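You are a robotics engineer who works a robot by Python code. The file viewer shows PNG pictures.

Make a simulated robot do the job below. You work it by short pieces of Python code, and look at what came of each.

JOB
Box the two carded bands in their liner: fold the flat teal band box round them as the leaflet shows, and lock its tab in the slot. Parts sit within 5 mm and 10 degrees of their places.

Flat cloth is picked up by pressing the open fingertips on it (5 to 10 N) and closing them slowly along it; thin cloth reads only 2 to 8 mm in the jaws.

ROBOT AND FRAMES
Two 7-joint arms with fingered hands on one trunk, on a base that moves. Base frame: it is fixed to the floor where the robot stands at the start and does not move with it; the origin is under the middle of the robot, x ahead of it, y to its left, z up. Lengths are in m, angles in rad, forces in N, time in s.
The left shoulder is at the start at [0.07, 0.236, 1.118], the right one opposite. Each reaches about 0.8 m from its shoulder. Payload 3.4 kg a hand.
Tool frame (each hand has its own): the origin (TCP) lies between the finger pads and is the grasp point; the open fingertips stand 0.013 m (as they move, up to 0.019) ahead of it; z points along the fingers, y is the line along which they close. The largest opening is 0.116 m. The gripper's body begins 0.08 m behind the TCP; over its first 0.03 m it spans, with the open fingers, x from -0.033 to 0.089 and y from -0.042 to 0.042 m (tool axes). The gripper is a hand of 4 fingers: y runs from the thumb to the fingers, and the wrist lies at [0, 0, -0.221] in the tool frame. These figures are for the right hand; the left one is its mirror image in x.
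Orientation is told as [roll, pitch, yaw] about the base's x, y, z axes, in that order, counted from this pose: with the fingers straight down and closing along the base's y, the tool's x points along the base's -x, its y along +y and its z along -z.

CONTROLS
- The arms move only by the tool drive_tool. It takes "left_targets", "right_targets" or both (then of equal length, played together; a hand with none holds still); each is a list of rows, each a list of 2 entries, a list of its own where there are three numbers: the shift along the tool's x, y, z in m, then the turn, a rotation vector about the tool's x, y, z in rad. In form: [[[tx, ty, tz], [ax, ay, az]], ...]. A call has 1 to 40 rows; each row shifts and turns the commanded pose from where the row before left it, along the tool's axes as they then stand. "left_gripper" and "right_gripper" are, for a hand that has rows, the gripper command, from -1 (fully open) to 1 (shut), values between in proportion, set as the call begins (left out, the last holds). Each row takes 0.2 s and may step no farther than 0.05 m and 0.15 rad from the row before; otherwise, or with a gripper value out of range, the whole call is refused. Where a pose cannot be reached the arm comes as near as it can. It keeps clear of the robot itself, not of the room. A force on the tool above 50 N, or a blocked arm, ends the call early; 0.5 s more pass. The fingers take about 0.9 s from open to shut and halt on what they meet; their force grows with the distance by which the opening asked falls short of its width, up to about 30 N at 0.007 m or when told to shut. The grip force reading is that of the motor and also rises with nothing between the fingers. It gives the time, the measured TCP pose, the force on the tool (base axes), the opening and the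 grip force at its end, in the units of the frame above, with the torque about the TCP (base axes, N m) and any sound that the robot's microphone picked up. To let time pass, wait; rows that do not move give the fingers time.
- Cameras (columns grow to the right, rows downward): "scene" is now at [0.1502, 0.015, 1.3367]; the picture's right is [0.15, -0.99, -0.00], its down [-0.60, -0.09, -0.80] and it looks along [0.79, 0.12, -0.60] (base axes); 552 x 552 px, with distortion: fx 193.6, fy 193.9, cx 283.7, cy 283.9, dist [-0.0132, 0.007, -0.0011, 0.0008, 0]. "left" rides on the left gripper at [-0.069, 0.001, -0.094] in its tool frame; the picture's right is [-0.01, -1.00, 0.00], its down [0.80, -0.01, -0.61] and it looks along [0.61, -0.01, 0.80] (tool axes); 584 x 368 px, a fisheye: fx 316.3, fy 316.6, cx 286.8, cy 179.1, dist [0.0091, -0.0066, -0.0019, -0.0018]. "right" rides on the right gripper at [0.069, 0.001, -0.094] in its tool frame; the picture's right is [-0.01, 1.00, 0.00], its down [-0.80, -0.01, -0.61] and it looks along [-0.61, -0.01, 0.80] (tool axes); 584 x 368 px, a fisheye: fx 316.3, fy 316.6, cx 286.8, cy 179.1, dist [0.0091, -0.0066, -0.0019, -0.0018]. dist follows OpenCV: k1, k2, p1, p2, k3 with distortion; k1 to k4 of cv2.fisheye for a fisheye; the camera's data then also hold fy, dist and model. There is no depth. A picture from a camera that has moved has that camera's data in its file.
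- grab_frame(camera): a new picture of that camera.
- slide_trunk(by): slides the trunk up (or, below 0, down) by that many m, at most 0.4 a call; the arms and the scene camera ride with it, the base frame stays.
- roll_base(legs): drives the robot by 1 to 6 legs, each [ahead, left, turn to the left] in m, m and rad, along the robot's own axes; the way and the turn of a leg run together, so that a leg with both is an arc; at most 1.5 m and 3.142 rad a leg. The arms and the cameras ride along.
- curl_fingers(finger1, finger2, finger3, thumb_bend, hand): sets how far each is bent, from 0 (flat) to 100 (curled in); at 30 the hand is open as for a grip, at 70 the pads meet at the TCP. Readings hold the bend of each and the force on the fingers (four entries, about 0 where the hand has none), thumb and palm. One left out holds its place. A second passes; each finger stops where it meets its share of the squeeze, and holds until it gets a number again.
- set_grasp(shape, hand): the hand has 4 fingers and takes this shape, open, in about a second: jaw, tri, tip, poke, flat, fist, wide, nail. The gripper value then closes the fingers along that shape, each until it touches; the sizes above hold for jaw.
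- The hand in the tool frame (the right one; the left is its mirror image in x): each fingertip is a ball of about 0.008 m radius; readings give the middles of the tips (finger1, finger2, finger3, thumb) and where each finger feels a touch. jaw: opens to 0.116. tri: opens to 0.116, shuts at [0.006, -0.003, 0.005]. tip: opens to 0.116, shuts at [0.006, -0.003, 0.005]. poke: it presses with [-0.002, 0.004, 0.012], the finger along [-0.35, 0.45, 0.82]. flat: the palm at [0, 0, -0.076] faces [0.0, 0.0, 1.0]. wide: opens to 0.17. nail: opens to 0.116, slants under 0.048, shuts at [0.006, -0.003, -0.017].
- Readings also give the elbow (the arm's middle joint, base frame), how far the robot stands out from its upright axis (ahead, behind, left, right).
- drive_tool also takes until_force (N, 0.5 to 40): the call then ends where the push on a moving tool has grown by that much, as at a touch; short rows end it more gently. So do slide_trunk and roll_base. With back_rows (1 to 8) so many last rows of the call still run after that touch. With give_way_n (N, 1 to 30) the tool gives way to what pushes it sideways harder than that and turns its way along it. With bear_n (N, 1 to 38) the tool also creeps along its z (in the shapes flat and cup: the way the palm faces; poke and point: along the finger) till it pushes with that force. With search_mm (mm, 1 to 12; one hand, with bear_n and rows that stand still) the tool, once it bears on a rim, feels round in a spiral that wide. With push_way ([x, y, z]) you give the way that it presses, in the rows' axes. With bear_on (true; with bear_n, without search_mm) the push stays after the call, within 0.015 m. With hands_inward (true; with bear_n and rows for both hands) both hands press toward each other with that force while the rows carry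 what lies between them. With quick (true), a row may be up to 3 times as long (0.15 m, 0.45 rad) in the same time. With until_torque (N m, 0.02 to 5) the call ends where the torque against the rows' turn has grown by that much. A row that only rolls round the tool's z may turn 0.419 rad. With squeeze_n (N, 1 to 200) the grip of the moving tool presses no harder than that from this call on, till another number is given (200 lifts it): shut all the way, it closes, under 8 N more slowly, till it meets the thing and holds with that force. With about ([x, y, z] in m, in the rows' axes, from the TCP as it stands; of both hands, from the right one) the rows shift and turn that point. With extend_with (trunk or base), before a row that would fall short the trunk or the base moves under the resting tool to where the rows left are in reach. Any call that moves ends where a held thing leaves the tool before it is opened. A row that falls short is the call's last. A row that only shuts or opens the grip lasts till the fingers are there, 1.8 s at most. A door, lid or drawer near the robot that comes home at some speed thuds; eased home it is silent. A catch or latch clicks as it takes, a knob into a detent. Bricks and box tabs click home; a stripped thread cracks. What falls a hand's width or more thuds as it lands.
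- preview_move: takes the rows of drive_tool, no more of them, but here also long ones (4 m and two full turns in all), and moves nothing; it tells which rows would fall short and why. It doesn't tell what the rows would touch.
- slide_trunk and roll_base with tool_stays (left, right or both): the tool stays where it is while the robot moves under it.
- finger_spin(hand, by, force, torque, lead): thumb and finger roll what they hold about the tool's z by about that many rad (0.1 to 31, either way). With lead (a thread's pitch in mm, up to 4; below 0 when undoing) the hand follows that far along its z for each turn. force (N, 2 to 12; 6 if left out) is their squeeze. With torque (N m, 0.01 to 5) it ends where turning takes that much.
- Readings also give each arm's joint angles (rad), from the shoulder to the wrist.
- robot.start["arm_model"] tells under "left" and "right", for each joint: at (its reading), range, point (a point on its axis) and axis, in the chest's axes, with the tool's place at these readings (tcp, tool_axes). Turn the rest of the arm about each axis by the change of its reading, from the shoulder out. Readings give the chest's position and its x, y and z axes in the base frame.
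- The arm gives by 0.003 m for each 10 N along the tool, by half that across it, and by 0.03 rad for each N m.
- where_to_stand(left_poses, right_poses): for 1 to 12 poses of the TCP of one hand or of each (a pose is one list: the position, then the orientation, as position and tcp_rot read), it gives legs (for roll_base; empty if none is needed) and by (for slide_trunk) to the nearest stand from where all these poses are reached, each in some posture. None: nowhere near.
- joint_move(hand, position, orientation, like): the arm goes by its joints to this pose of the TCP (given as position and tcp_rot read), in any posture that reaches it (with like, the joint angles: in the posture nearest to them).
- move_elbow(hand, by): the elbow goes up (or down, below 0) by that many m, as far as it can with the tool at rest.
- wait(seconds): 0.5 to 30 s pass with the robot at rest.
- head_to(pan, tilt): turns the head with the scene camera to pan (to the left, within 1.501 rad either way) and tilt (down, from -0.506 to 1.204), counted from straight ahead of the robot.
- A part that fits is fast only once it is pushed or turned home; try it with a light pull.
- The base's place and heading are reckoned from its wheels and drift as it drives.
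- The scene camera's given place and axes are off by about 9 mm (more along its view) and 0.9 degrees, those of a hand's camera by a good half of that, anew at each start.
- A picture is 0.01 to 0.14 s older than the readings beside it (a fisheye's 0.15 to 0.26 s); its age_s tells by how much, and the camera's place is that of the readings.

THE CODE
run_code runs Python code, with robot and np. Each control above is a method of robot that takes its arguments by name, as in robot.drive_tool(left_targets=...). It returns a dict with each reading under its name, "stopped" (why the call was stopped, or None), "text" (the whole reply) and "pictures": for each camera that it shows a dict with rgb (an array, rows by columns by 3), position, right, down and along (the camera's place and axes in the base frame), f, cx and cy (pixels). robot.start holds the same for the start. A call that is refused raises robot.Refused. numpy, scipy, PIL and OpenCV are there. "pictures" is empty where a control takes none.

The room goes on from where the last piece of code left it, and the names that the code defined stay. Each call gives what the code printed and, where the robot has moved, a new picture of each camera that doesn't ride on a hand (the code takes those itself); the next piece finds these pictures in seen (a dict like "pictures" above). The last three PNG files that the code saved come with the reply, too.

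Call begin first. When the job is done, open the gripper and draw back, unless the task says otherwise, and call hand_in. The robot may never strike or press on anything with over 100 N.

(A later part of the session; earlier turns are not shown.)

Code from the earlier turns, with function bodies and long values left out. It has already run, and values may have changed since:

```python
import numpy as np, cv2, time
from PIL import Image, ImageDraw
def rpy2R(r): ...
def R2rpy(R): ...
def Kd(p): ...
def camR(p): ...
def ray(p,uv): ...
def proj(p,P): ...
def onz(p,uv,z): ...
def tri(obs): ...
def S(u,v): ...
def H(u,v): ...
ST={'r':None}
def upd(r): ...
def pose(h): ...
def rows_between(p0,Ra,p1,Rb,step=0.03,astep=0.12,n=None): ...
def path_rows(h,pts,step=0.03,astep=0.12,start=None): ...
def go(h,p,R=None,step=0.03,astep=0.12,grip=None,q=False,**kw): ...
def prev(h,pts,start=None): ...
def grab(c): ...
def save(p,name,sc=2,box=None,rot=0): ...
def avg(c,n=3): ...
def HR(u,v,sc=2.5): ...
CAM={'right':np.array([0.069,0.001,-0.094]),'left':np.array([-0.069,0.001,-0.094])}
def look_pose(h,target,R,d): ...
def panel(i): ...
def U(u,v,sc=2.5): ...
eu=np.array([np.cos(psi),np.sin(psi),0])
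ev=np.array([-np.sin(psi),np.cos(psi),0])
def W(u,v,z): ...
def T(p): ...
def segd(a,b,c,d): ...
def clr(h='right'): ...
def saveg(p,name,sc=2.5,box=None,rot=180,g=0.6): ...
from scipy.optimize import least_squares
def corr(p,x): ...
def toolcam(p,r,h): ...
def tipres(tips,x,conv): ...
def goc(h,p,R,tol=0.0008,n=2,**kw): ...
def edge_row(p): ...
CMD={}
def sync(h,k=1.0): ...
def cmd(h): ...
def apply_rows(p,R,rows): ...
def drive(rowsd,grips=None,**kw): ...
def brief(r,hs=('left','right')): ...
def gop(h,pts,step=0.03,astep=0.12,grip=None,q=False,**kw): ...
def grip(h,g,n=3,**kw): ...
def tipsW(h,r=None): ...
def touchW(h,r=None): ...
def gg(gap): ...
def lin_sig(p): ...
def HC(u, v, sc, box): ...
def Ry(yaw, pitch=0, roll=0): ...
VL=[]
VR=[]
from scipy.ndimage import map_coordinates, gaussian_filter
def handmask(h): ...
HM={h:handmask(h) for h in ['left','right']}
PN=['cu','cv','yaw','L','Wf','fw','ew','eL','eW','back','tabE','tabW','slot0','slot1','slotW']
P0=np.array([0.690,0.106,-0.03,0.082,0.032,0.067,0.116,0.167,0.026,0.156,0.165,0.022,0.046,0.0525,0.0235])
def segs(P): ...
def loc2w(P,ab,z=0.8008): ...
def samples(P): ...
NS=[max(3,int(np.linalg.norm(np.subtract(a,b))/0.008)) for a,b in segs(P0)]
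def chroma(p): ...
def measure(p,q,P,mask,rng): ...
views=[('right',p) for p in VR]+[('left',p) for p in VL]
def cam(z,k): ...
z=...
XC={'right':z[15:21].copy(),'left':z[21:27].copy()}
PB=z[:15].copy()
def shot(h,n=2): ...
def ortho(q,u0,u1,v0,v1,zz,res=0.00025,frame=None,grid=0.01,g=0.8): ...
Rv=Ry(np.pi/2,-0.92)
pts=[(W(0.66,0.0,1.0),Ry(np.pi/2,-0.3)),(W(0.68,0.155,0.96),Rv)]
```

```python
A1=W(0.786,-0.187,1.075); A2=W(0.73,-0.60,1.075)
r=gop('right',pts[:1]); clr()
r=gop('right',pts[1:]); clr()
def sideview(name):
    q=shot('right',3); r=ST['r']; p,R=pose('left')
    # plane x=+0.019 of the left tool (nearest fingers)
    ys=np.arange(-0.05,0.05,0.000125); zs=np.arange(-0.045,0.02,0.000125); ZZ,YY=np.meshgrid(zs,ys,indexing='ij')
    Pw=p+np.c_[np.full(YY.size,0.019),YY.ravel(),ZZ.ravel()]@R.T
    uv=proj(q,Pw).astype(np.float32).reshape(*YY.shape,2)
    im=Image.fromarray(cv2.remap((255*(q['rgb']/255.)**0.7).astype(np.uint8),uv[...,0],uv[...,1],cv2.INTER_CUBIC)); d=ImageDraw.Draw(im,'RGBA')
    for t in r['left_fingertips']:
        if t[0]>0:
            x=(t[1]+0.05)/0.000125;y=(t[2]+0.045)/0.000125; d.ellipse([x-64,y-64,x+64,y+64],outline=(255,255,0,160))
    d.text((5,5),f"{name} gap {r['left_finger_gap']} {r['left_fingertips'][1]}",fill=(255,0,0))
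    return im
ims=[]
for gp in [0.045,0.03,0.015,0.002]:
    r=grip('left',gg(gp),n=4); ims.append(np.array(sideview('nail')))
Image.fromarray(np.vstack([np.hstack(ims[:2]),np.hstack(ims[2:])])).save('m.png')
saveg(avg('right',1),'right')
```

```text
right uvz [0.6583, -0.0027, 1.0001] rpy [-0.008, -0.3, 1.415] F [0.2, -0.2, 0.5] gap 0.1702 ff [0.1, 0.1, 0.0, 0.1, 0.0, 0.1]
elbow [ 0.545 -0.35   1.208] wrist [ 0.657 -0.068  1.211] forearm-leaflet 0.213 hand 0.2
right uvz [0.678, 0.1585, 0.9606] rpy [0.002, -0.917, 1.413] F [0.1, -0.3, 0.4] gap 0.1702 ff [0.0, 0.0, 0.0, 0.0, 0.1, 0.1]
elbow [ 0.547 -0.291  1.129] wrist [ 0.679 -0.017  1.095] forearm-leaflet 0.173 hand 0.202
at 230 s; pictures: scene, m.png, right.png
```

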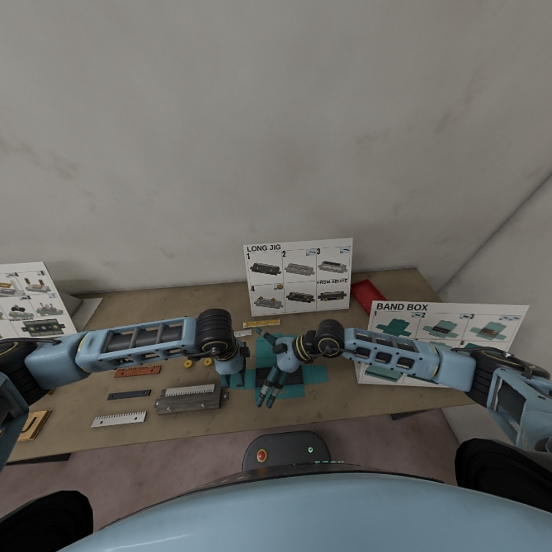

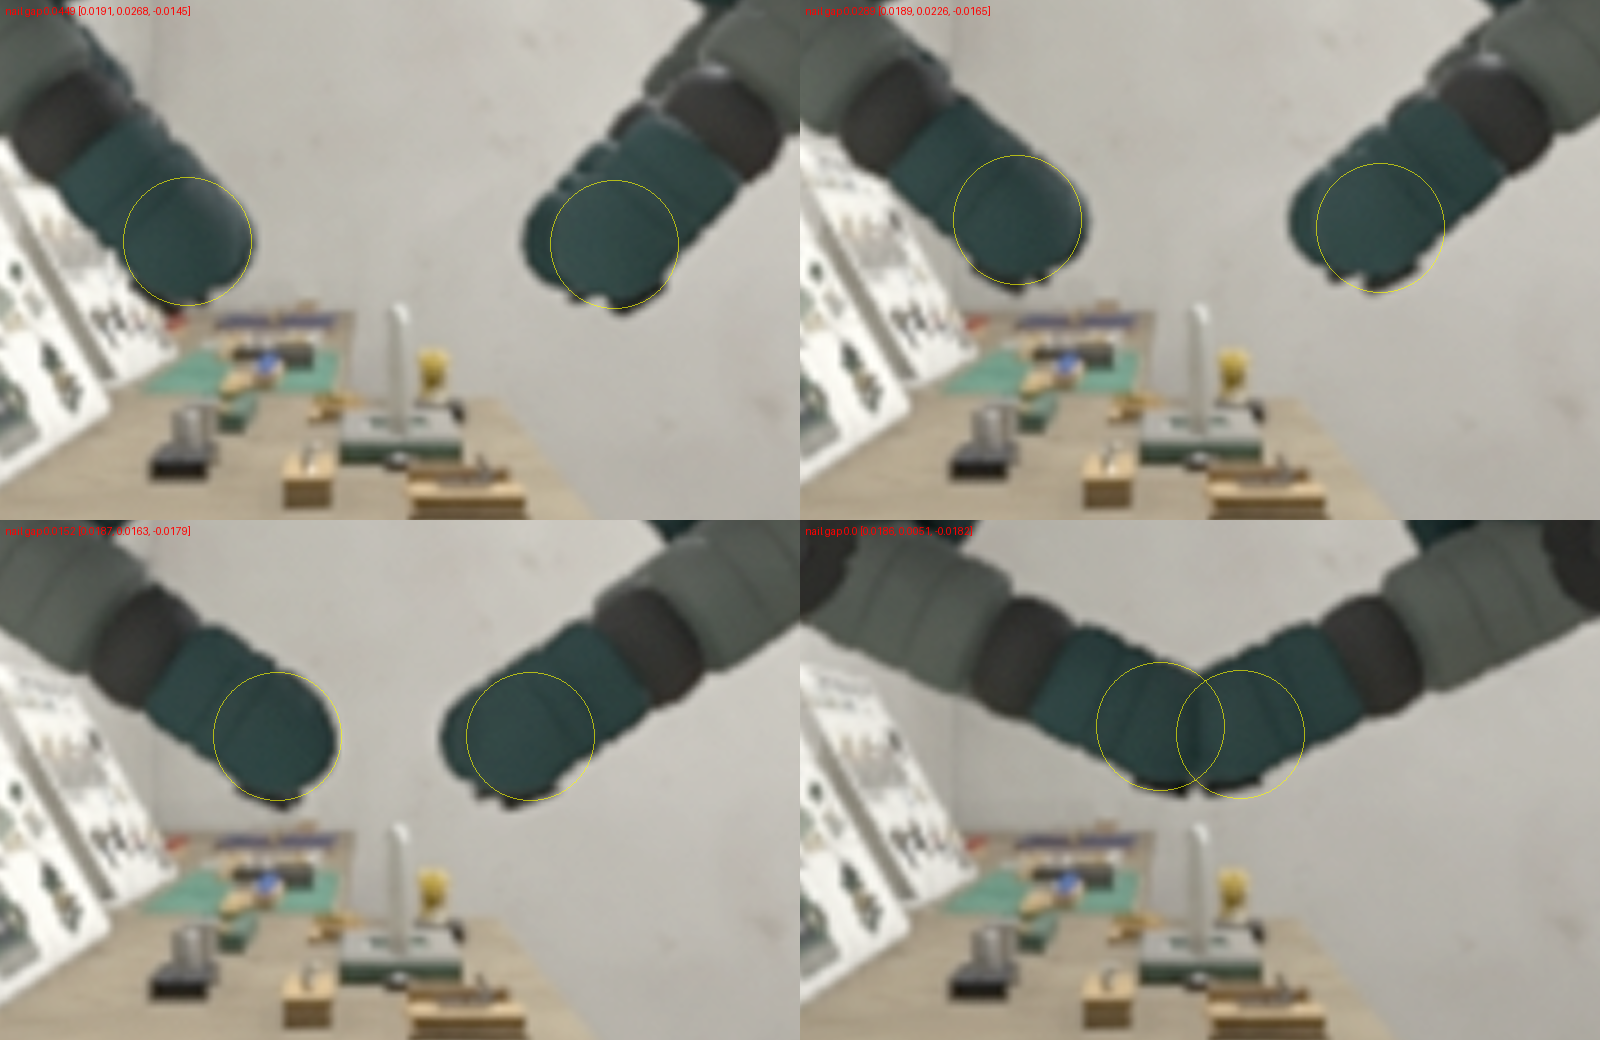

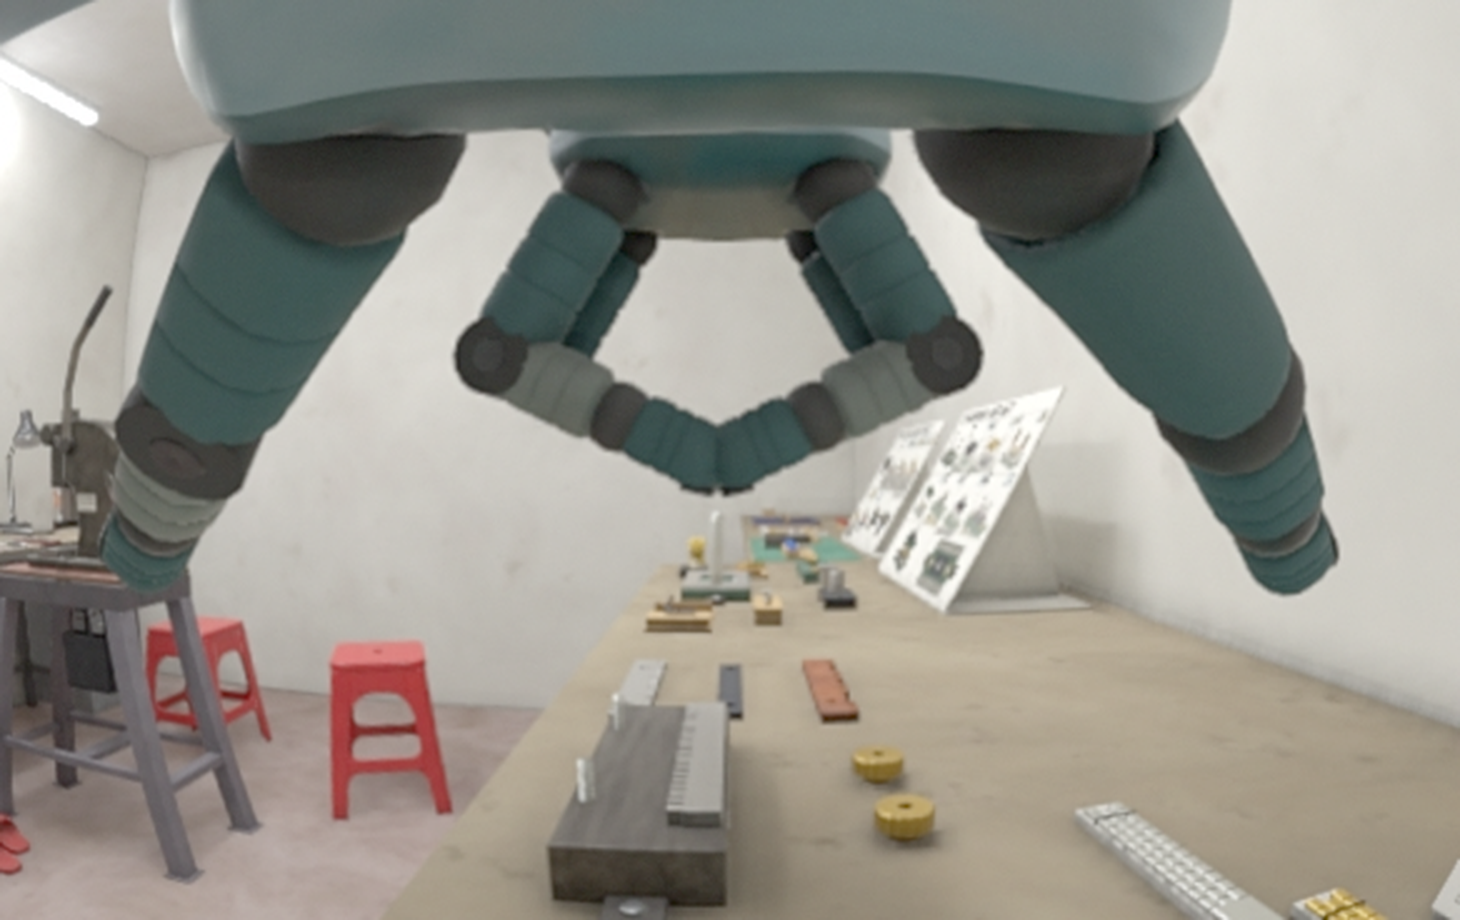

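```python
r=gop('right',[(W(0.66,0.02,1.06),Ry(np.pi/2,-0.45))])
r=go('left',W(0.72,0.28,1.04),Ry(np.pi/2),grip=gg(0.044))
r=upd(robot.slide_trunk(by=-0.11)); CMD.clear(); brief(r); clr()
yS=np.pi/2+0.068
r=go('left',W(0.86,0.31,0.87),Ry(yS))
q1=shot('left',3); saveg(q1,'left',g=0.9)
ortho(q1,0.80,0.92,0.18,0.38,0.804,res=0.00015).save('o1.png')
```

```text
right uvz [0.6617, 0.0212, 1.0606] rpy [0.002, -0.455, 1.41] F [-0.4, -0.3, -0.6] gap 0.1702 ff [0.0, 0.1, 0.1, 0.0, 0.1, 0.1]
left uvz [0.7201, 0.2812, 1.0385] rpy [-0.002, -0.002, 1.414] F [-0.7, -0.1, 0.3] gap 0.044 ff [0.0, 0.0, 0.0, 0.1, 0.0, 0.0]
left uvz [0.7208, 0.2811, 0.9287] rpy [-0.002, -0.003, 1.414] F [-0.4, 0.8, 1.0] gap 0.044 ff [0.0, 0.0, 0.0, 0.0, 0.0, 0.0]
right uvz [0.6611, 0.0205, 0.9506] rpy [0.004, -0.454, 1.412] F [1.0, 0.0, 0.0] gap 0.1702 ff [0.0, 0.0, 0.0, 0.0, 0.0, 0.0]
elbow [ 0.549 -0.36   1.115] wrist [ 0.662 -0.076  1.149] forearm-leaflet 0.17 hand 0.181
left uvz [0.8581, 0.3105, 0.8729] rpy [0.005, 0.002, 1.475] F [-0.1, 0.9, -0.1] gap 0.044 ff [0.0, 0.0, 0.0, 0.1, 0.0, 0.0]
at 237 s; pictures: scene, left.png, o1.png
```

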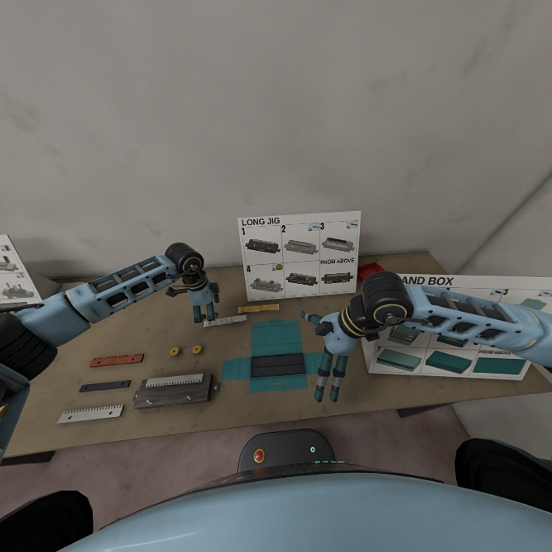

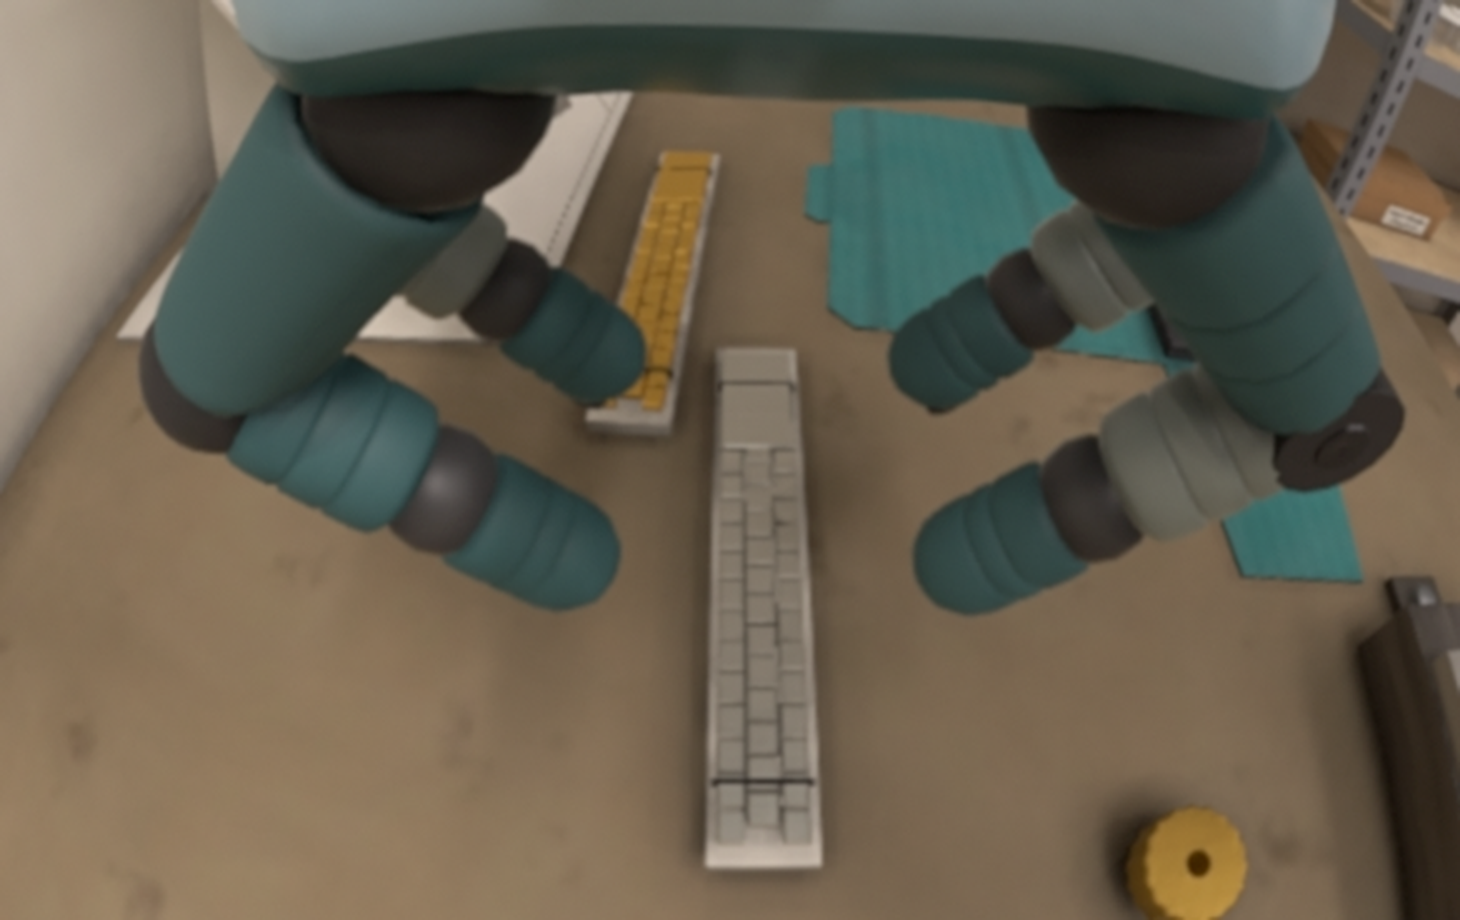

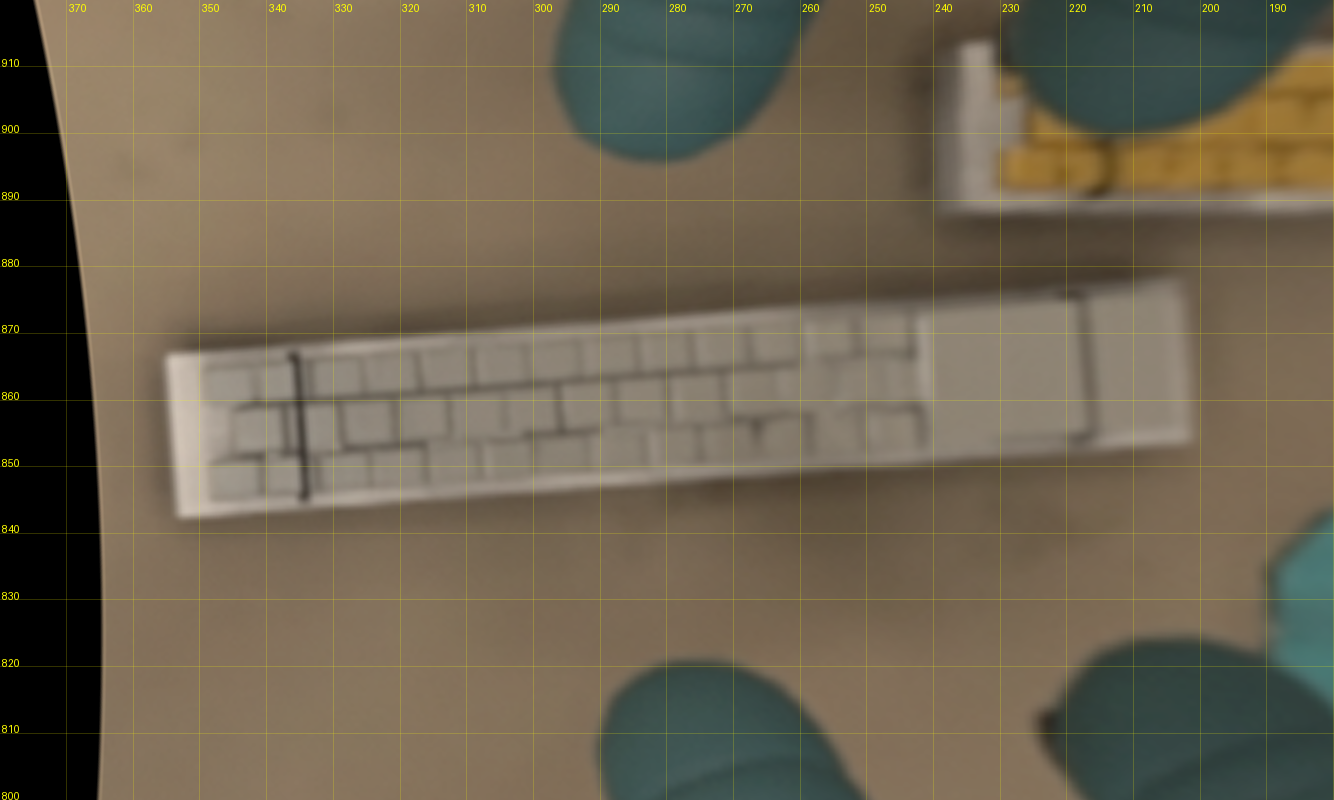

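```python
yS=np.pi/2+0.074
r=go('left',W(0.8602,0.279,0.815),Ry(yS),grip=gg(0.036),step=0.015)
r=go('left',W(0.8602,0.279,0.785),Ry(yS),step=0.002,until_force=2.5); print(tipsW('left').round(4),touchW('left'))
saveg(shot('left',2),'left',g=0.9)
r=grip('left',gg(0.036),n=4,bear_n=3); brief(r,['left'])
r=grip('left',1,n=6,squeeze_n=5,bear_n=3); brief(r,['left']); print(r['left_fingertips'],r.get('left_touch')); print(tipsW('left').round(4),touchW('left'))
q2=shot('left',3); saveg(q2,'left2',g=0.9)
```

```text
left uvz [0.8606, 0.2793, 0.8155] rpy [-0.001, 0.003, 1.486] F [0.6, -0.3, 0.6] gap 0.0364 ff [0.1, 0.1, 0.0, 0.0, 0.0, 0.0]
STOPPED: stopped in row 14 (left hand): the force on the tool changed by as much as was asked; the 
left uvz [0.8622, 0.2793, 0.7933] rpy [-0.002, 0.003, 1.486] F [0.9, 0.5, -0.1] gap 0.0361 ff [0.0, 0.0, 0.1, 0.1, 0.0, 0.0]
[[0.8353 0.2964 0.8102]
 [0.8399 0.2584 0.8095]
 [0.8887 0.2626 0.8105]
 [0.8857 0.3001 0.8097]] []
left uvz [0.8624, 0.2794, 0.7929] rpy [-0.007, 0.002, 1.485] F [-0.12, 0.15, 2.46] gap 0.0359 ff [0.6, 0.4, 0.7, 0.1, 2.0, 0.1]
left uvz [0.8602, 0.2791, 0.7917] rpy [-0.005, 0.002, 1.485] F [0.17, -0.07, 2.77] gap 0.0195 ff [2.7, 2.8, 2.7, 0.0, 2.6, 0.0]
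[[-0.0179, 0.0166, -0.018], [0.0194, 0.0158, -0.0177], [0.0185, -0.0173, -0.0176], [-0.0188, -0.0166, -0.0178]] [[-0.019, 0.012, -0.0149], [0.0183, 0.0107, -0.0153], [0.019, -0.0116, -0.0144], [-0.0194, -0.0113, -0.0151]]
[[0.8422 0.2958 0.8096]
 [0.8458 0.2586 0.8094]
 [0.8788 0.262  0.8094]
 [0.8753 0.2991 0.8095]] [[0.8468, 0.2972, 0.8065], [0.8508, 0.2601, 0.807], [0.8731, 0.261, 0.8062], [0.87, 0.2993, 0.8068]]
at 244 s; pictures: scene, left.png, left2.png
```

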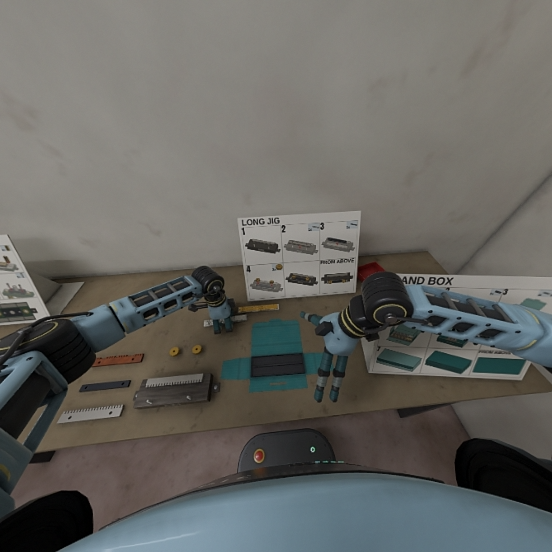

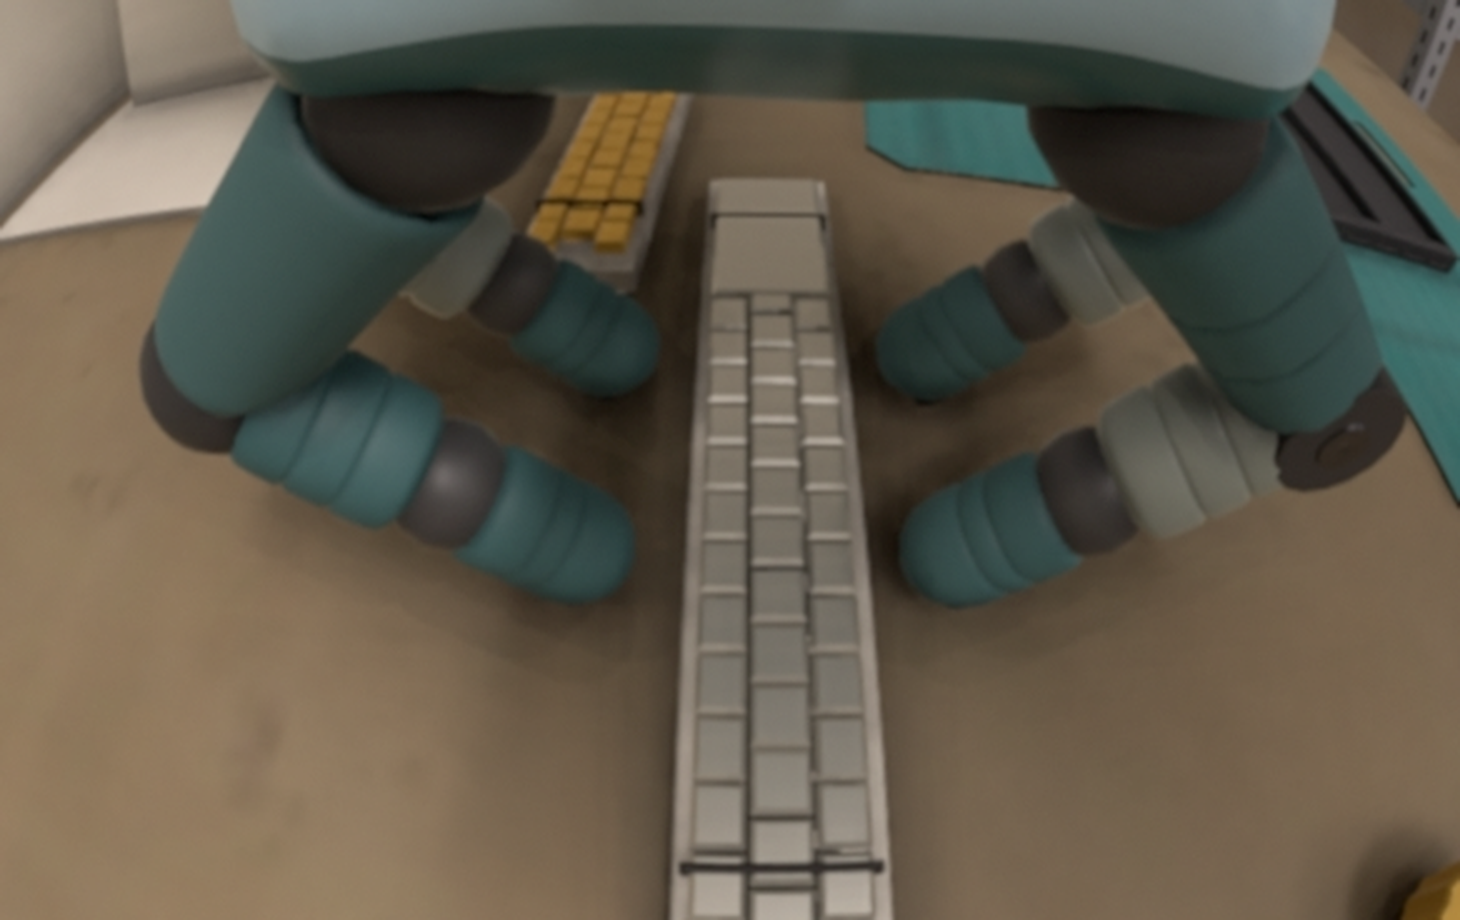

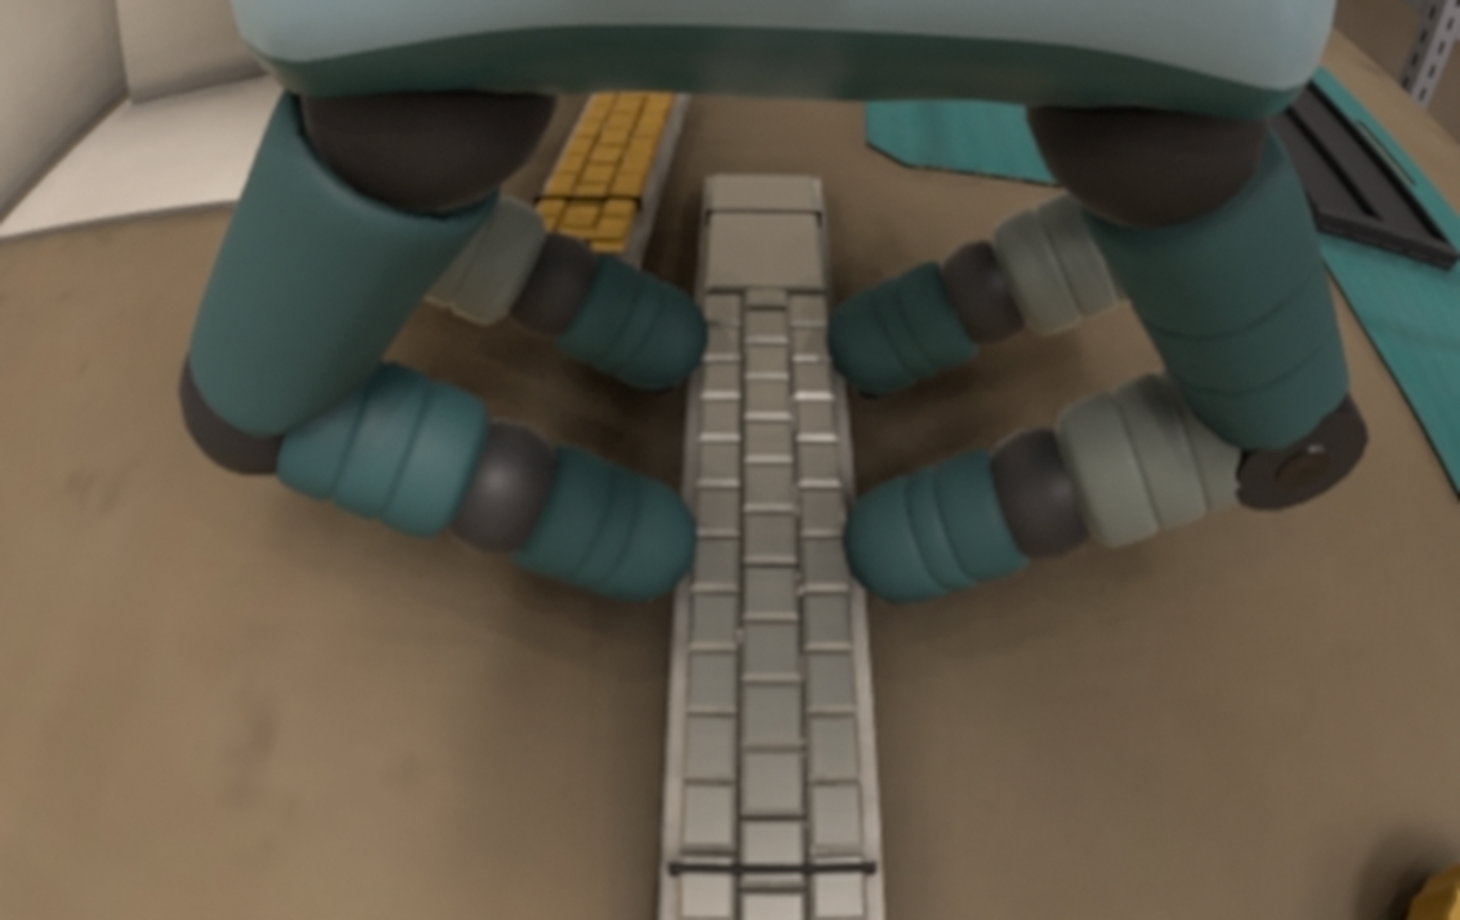

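```python
ss=np.linspace(0,1,30)
BL,TL,TR,BR=W(0.647,-0.15,0.8),W(0.786,-0.187,1.075),W(0.73,-0.60,1.075),W(0.60,-0.565,0.8)
LEAF=np.array([(1-a)*((1-b)*BL+b*TL)+a*((1-b)*BR+b*TR) for a in ss for b in ss])
def dl(a,b): return round(float(np.linalg.norm((a+ss[:,None]*(b-a))[:,None]-LEAF[None],axis=2).min()),3)
def clr(h='right'):
    p,R=pose(h); w=p-0.221*R[:,2]; e=np.array(ST['r'][h+'_elbow']); c=p+R@CAM[h]
    print('elbow',T(e).round(3),'wrist',T(w).round(3),'to leaflet: forearm',dl(e,w),'hand',dl(p,w),'cam',dl(c,c))
r=go('right',W(0.69,-0.02,0.88),Ry(np.pi/2,-0.2),step=0.015); clr()
qr=shot('right',3); saveg(qr,'right',g=0.7)
ortho(qr,-0.05,0.05,-0.10,0.10,0.8068,res=0.00015,frame=PB,g=0.5).save('o1.png')
```

```text
right uvz [0.6905, -0.0213, 0.8779] rpy [0.003, -0.196, 1.407] F [0.6, 0.0, 0.0] gap 0.1702 ff [0.1, 0.1, 0.1, 0.1, 0.0, 0.0]
elbow [ 0.56  -0.343  1.098] wrist [ 0.691 -0.064  1.095] to leaflet: forearm 0.132 hand 0.135 cam 0.07
at 246 s; pictures: scene, right.png, o1.png
```

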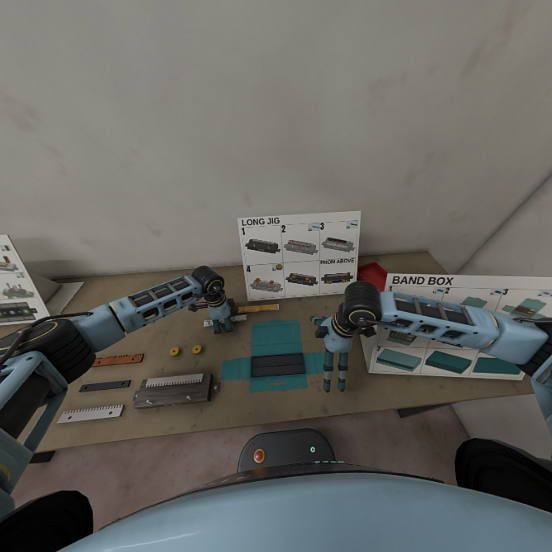

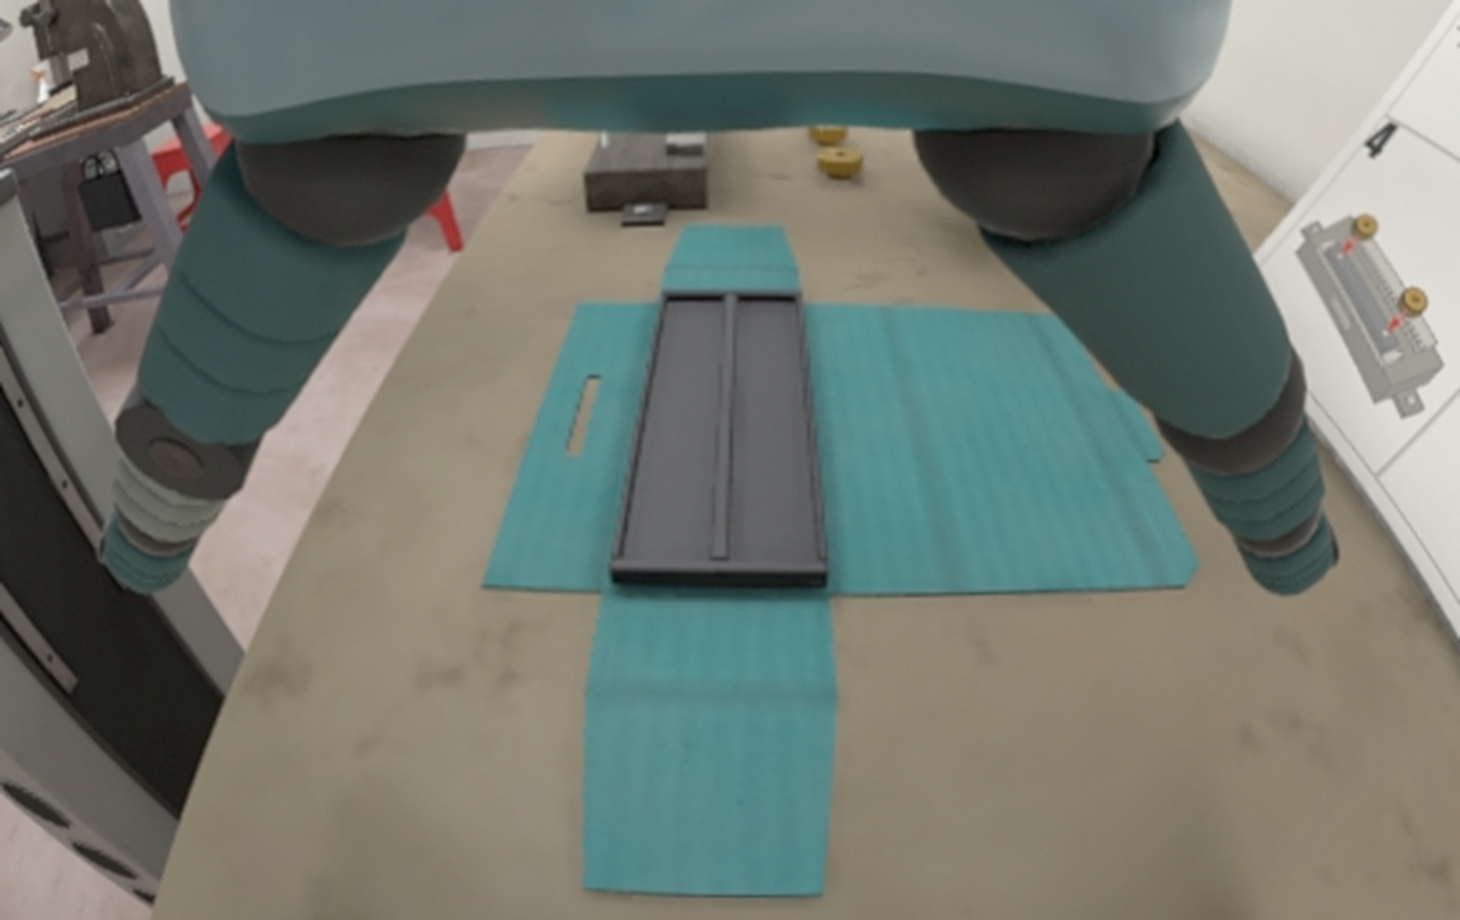

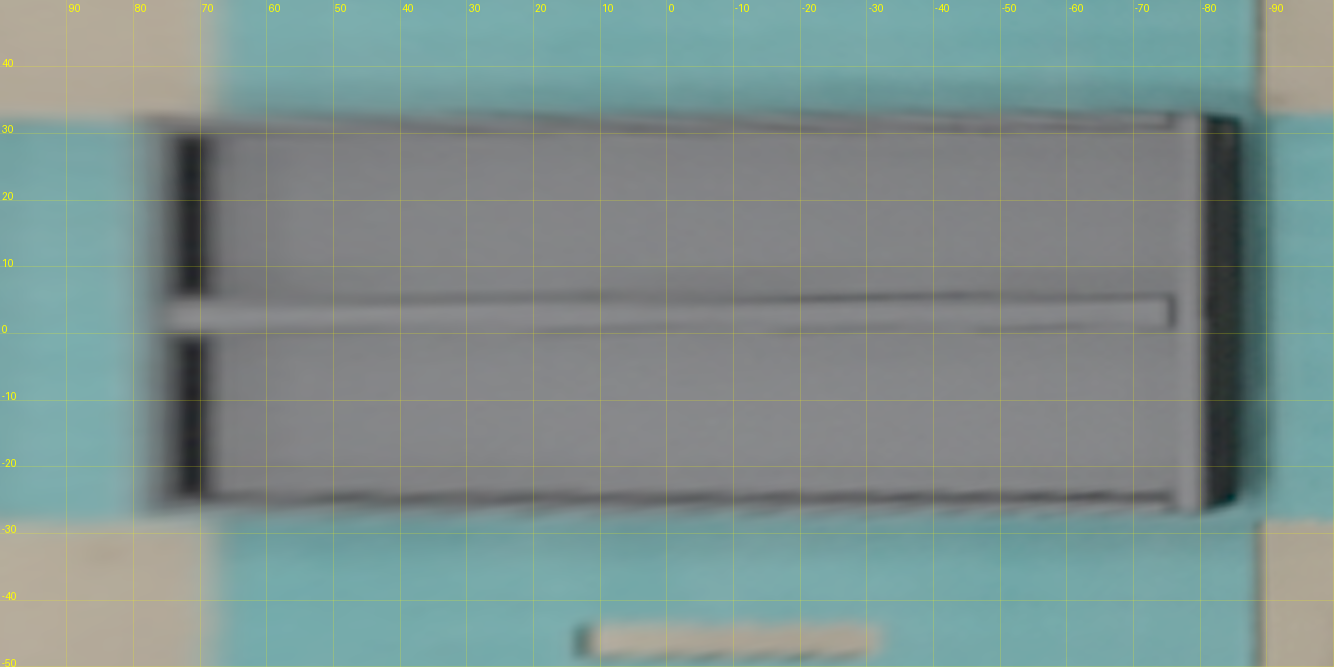

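```python
p,R=pose('left'); z0=p[2]; yL=np.pi/2-0.028
sync('left')
rows=path_rows('left',[(p+[0,0,0.013],R)],0.005,start=cmd('left'))
rows+=path_rows('left',[(W(0.82,0.13,z0+0.013),Ry(yL+0.04)),(W(0.7042,0.1075,z0+0.012),Ry(yL))],0.03,start=(p+[0,0,0.013],R))
r=drive({'left':rows}); brief(r,['left']); print(r['left_fingertips'],r.get('left_touch'))
ql=shot('left',1); qr=shot('right',1); saveg(ql,'left',g=0.7); saveg(qr,'right',4,(150,100,450,330),g=0.7)
```

```text
STOPPED: stopped in row 5 (left hand): the held thing left the tool; the commanded pose is now the 
left uvz [0.86, 0.2784, 0.7994] rpy [-0.001, 0.005, 1.485] F [1.3, 0.4, 0.6] gap 0.0116 ff [0.1, 0.0, 0.0, 0.0, 0.1, 0.0]
[[-0.0191, 0.0114, -0.0188], [0.0196, 0.0114, -0.0199], [0.0198, -0.0126, -0.0189], [-0.0188, -0.0131, -0.0191]] None
at 248 s; pictures: scene, left.png, right.png
```

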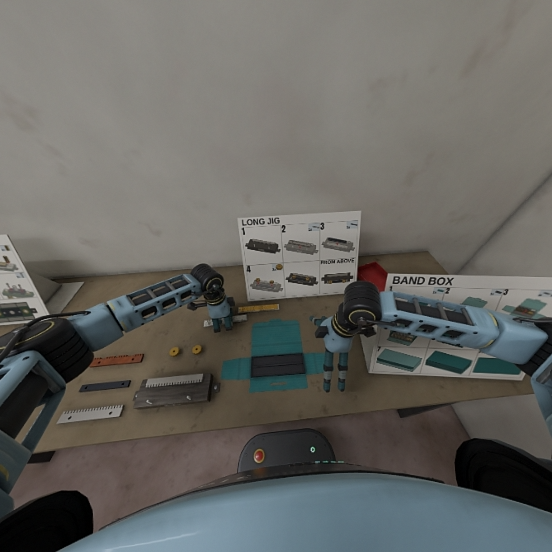

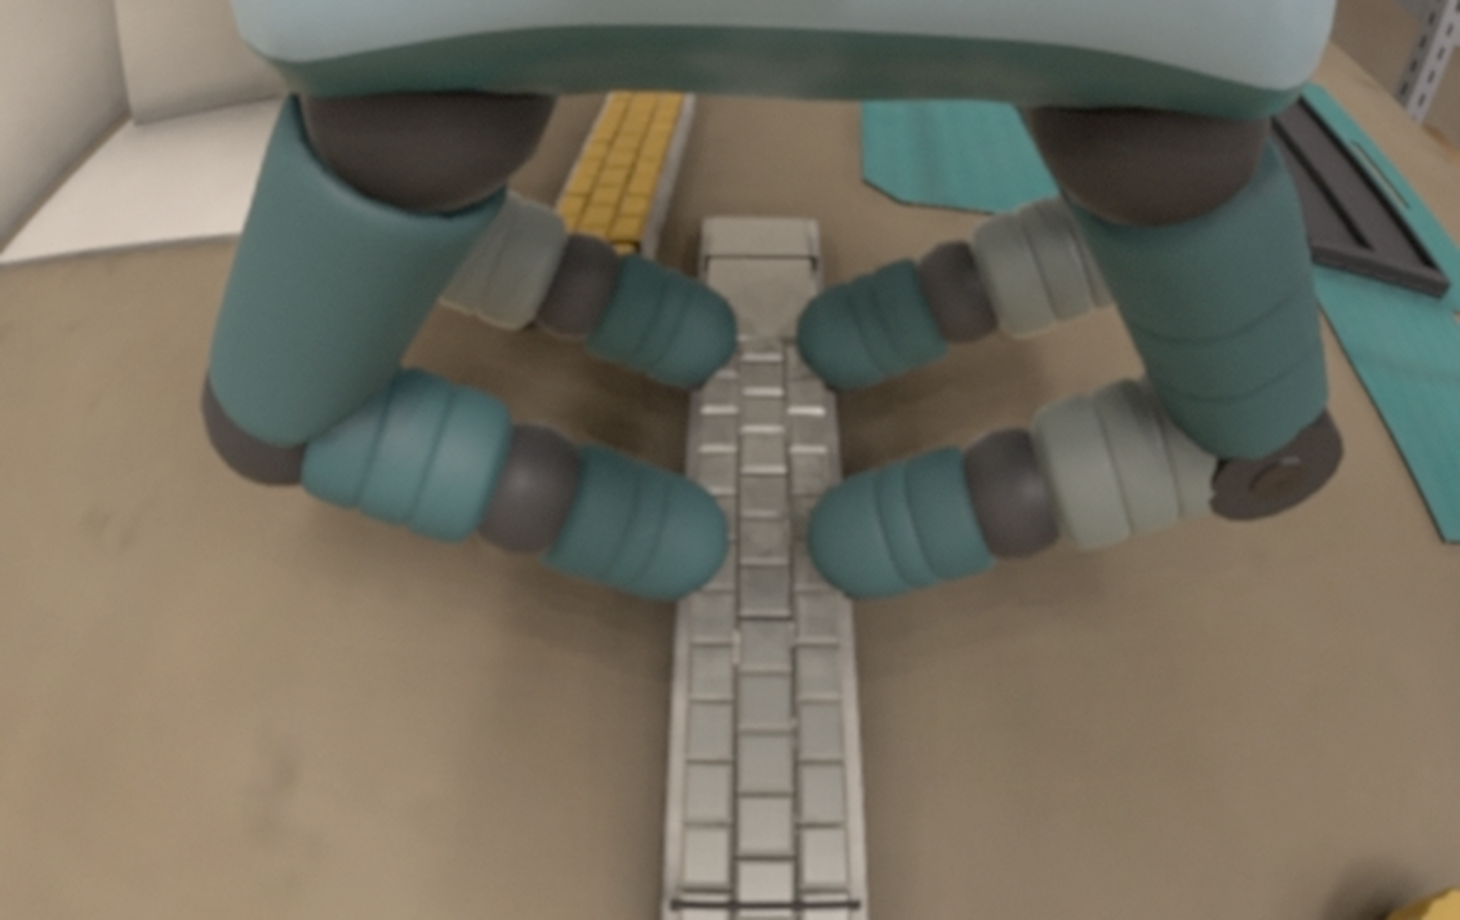

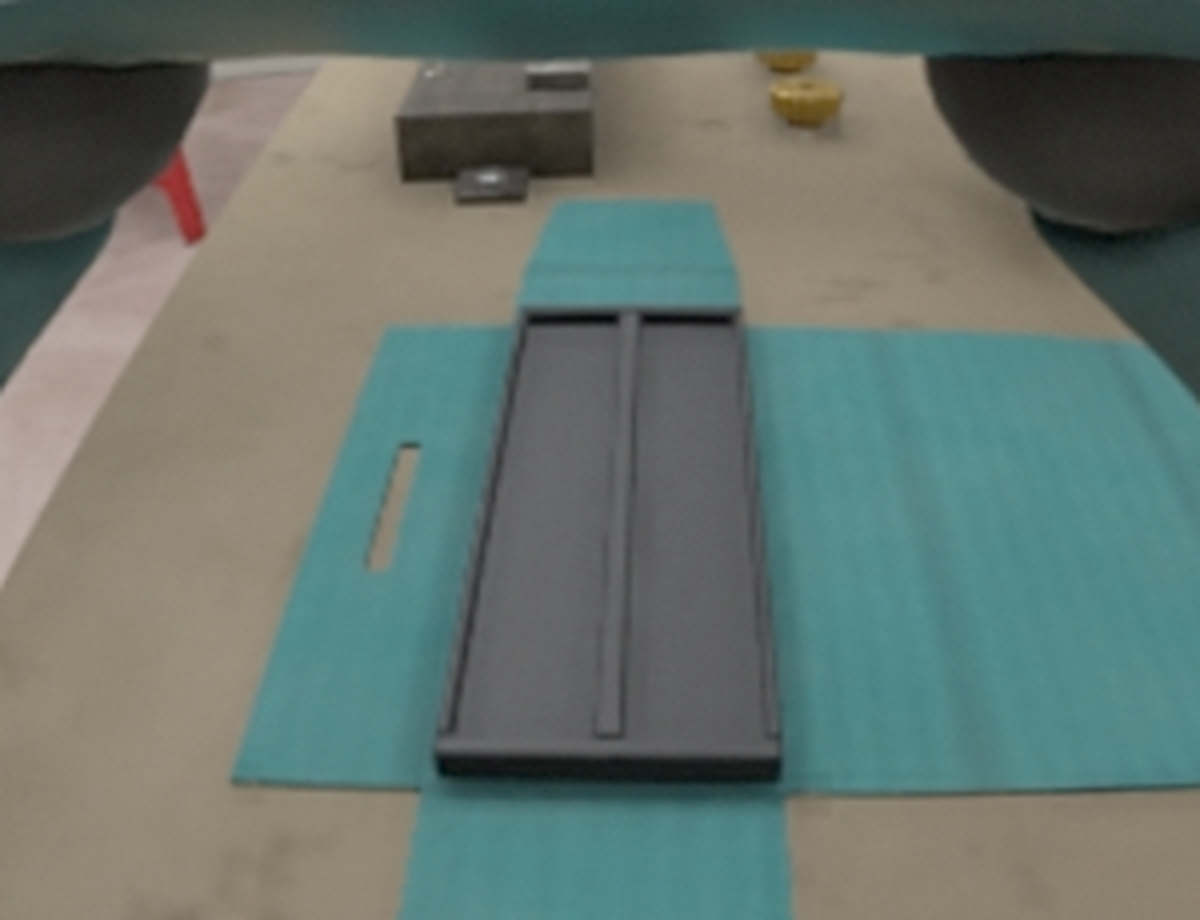

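```python
r=grip('left',gg(0.04),n=2)
r=go('left',W(0.84,0.29,0.90),Ry(yS),step=0.02,q=True)
ims=[]
for sh in ['flat','tip','poke','fist']:
    r=upd(robot.set_grasp(shape=sh,hand='left')); print(sh,r['left_finger_gap'],r['left_fingertips'],r['left_bend'])
    row=[avg('left',1)['rgb'][::-1,::-1][30:300,60:540]]
    for g in [0.3,0.6]:
        try:
            r=grip('left',g,n=4); print('   ',g,r['left_finger_gap'],r['left_fingertips'],r['left_bend'])
        except Exception as e: print(e)
        row.append(avg('left',1)['rgb'][::-1,::-1][30:300,60:540])
    ims.append(np.hstack(row))
Image.fromarray((255*(np.vstack(ims)/255.)**0.8).astype(np.uint8)).save('m.png')
```

```text
flat 0.0 [[-0.019, 0.0304, 0.0148], [0.0197, 0.012, 0.0133], [0.0199, -0.0122, 0.0129], [-0.0192, 0.0185, 0.003]] [52.0, 63.0, 63.0, 0.0]
    0.3 0.0 [[-0.0187, 0.0323, 0.0147], [0.0188, 0.0104, 0.013], [0.0189, -0.0105, 0.0126], [-0.0185, 0.0219, 0.0017]] [50.0, 64.0, 64.0, 0.0]
    0.6 0.0 [[-0.0187, 0.0323, 0.0147], [0.0188, 0.0104, 0.013], [0.0189, -0.0105, 0.0126], [-0.0185, 0.0219, 0.0017]] [50.0, 64.0, 64.0, 0.0]
tip 0.1161 [[-0.0201, 0.0634, 0.0055], [0.0196, 0.0642, 0.0073], [0.0194, -0.0643, 0.0055], [-0.0189, -0.0631, 0.0055]] [31.0, 31.0, 31.0, 29.0]
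    0.3 0.0402 [[-0.019, 0.0279, 0.0046], [0.0193, 0.0279, 0.0049], [0.0189, -0.028, 0.0057], [-0.0191, -0.0285, 0.0046]] [56.0, 56.0, 56.0, 56.0]
    0.6 0.0219 [[-0.0197, 0.02, 0.0049], [0.0186, 0.019, 0.0049], [0.0186, -0.0184, 0.0051], [-0.0192, -0.0187, 0.0049]] [62.0, 62.0, 62.0, 62.0]
poke 0.0002 [[-0.0188, 0.0125, -0.0177], [0.0187, 0.0113, -0.017], [0.0181, -0.0112, -0.0169], [-0.0022, 0.0026, 0.0062]] [73.0, 73.0, 73.0, 28.0]
    0.3 0.0002 [[-0.0186, 0.0127, -0.0205], [0.0194, 0.0125, -0.0201], [0.019, -0.013, -0.0218], [-0.0007, 0.0002, 0.0059]] [73.0, 73.0, 73.0, 30.0]
    0.6 0.0002 [[-0.0186, 0.0127, -0.0205], [0.0194, 0.0125, -0.0201], [0.019, -0.013, -0.0218], [-0.0007, 0.0002, 0.0059]] [73.0, 73.0, 73.0, 30.0]
fist 0.0002 [[-0.0191, -0.0128, 0.0022], [0.0191, 0.004, 0.0106], [0.0188, -0.0038, 0.0104], [-0.0087, -0.0008, 0.006]] [79.0, 70.0, 70.0, 70.0]
    0.3 0.0002 [[-0.0191, -0.014, 0.0024], [0.0182, 0.0043, -0.0011], [0.0202, -0.0044, -0.0004], [-0.0086, -0.0002, 0.0048]] [79.0, 73.0, 73.0, 70.0]
    0.6 0.0002 [[-0.0191, -0.014, 0.0024], [0.0182, 0.0043, -0.0011], [0.0202, -0.0044, -0.0004], [-0.0086, -0.0002, 0.0048]] [79.0, 73.0, 73.0, 70.0]
at 295 s; pictures: scene, m.png
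```

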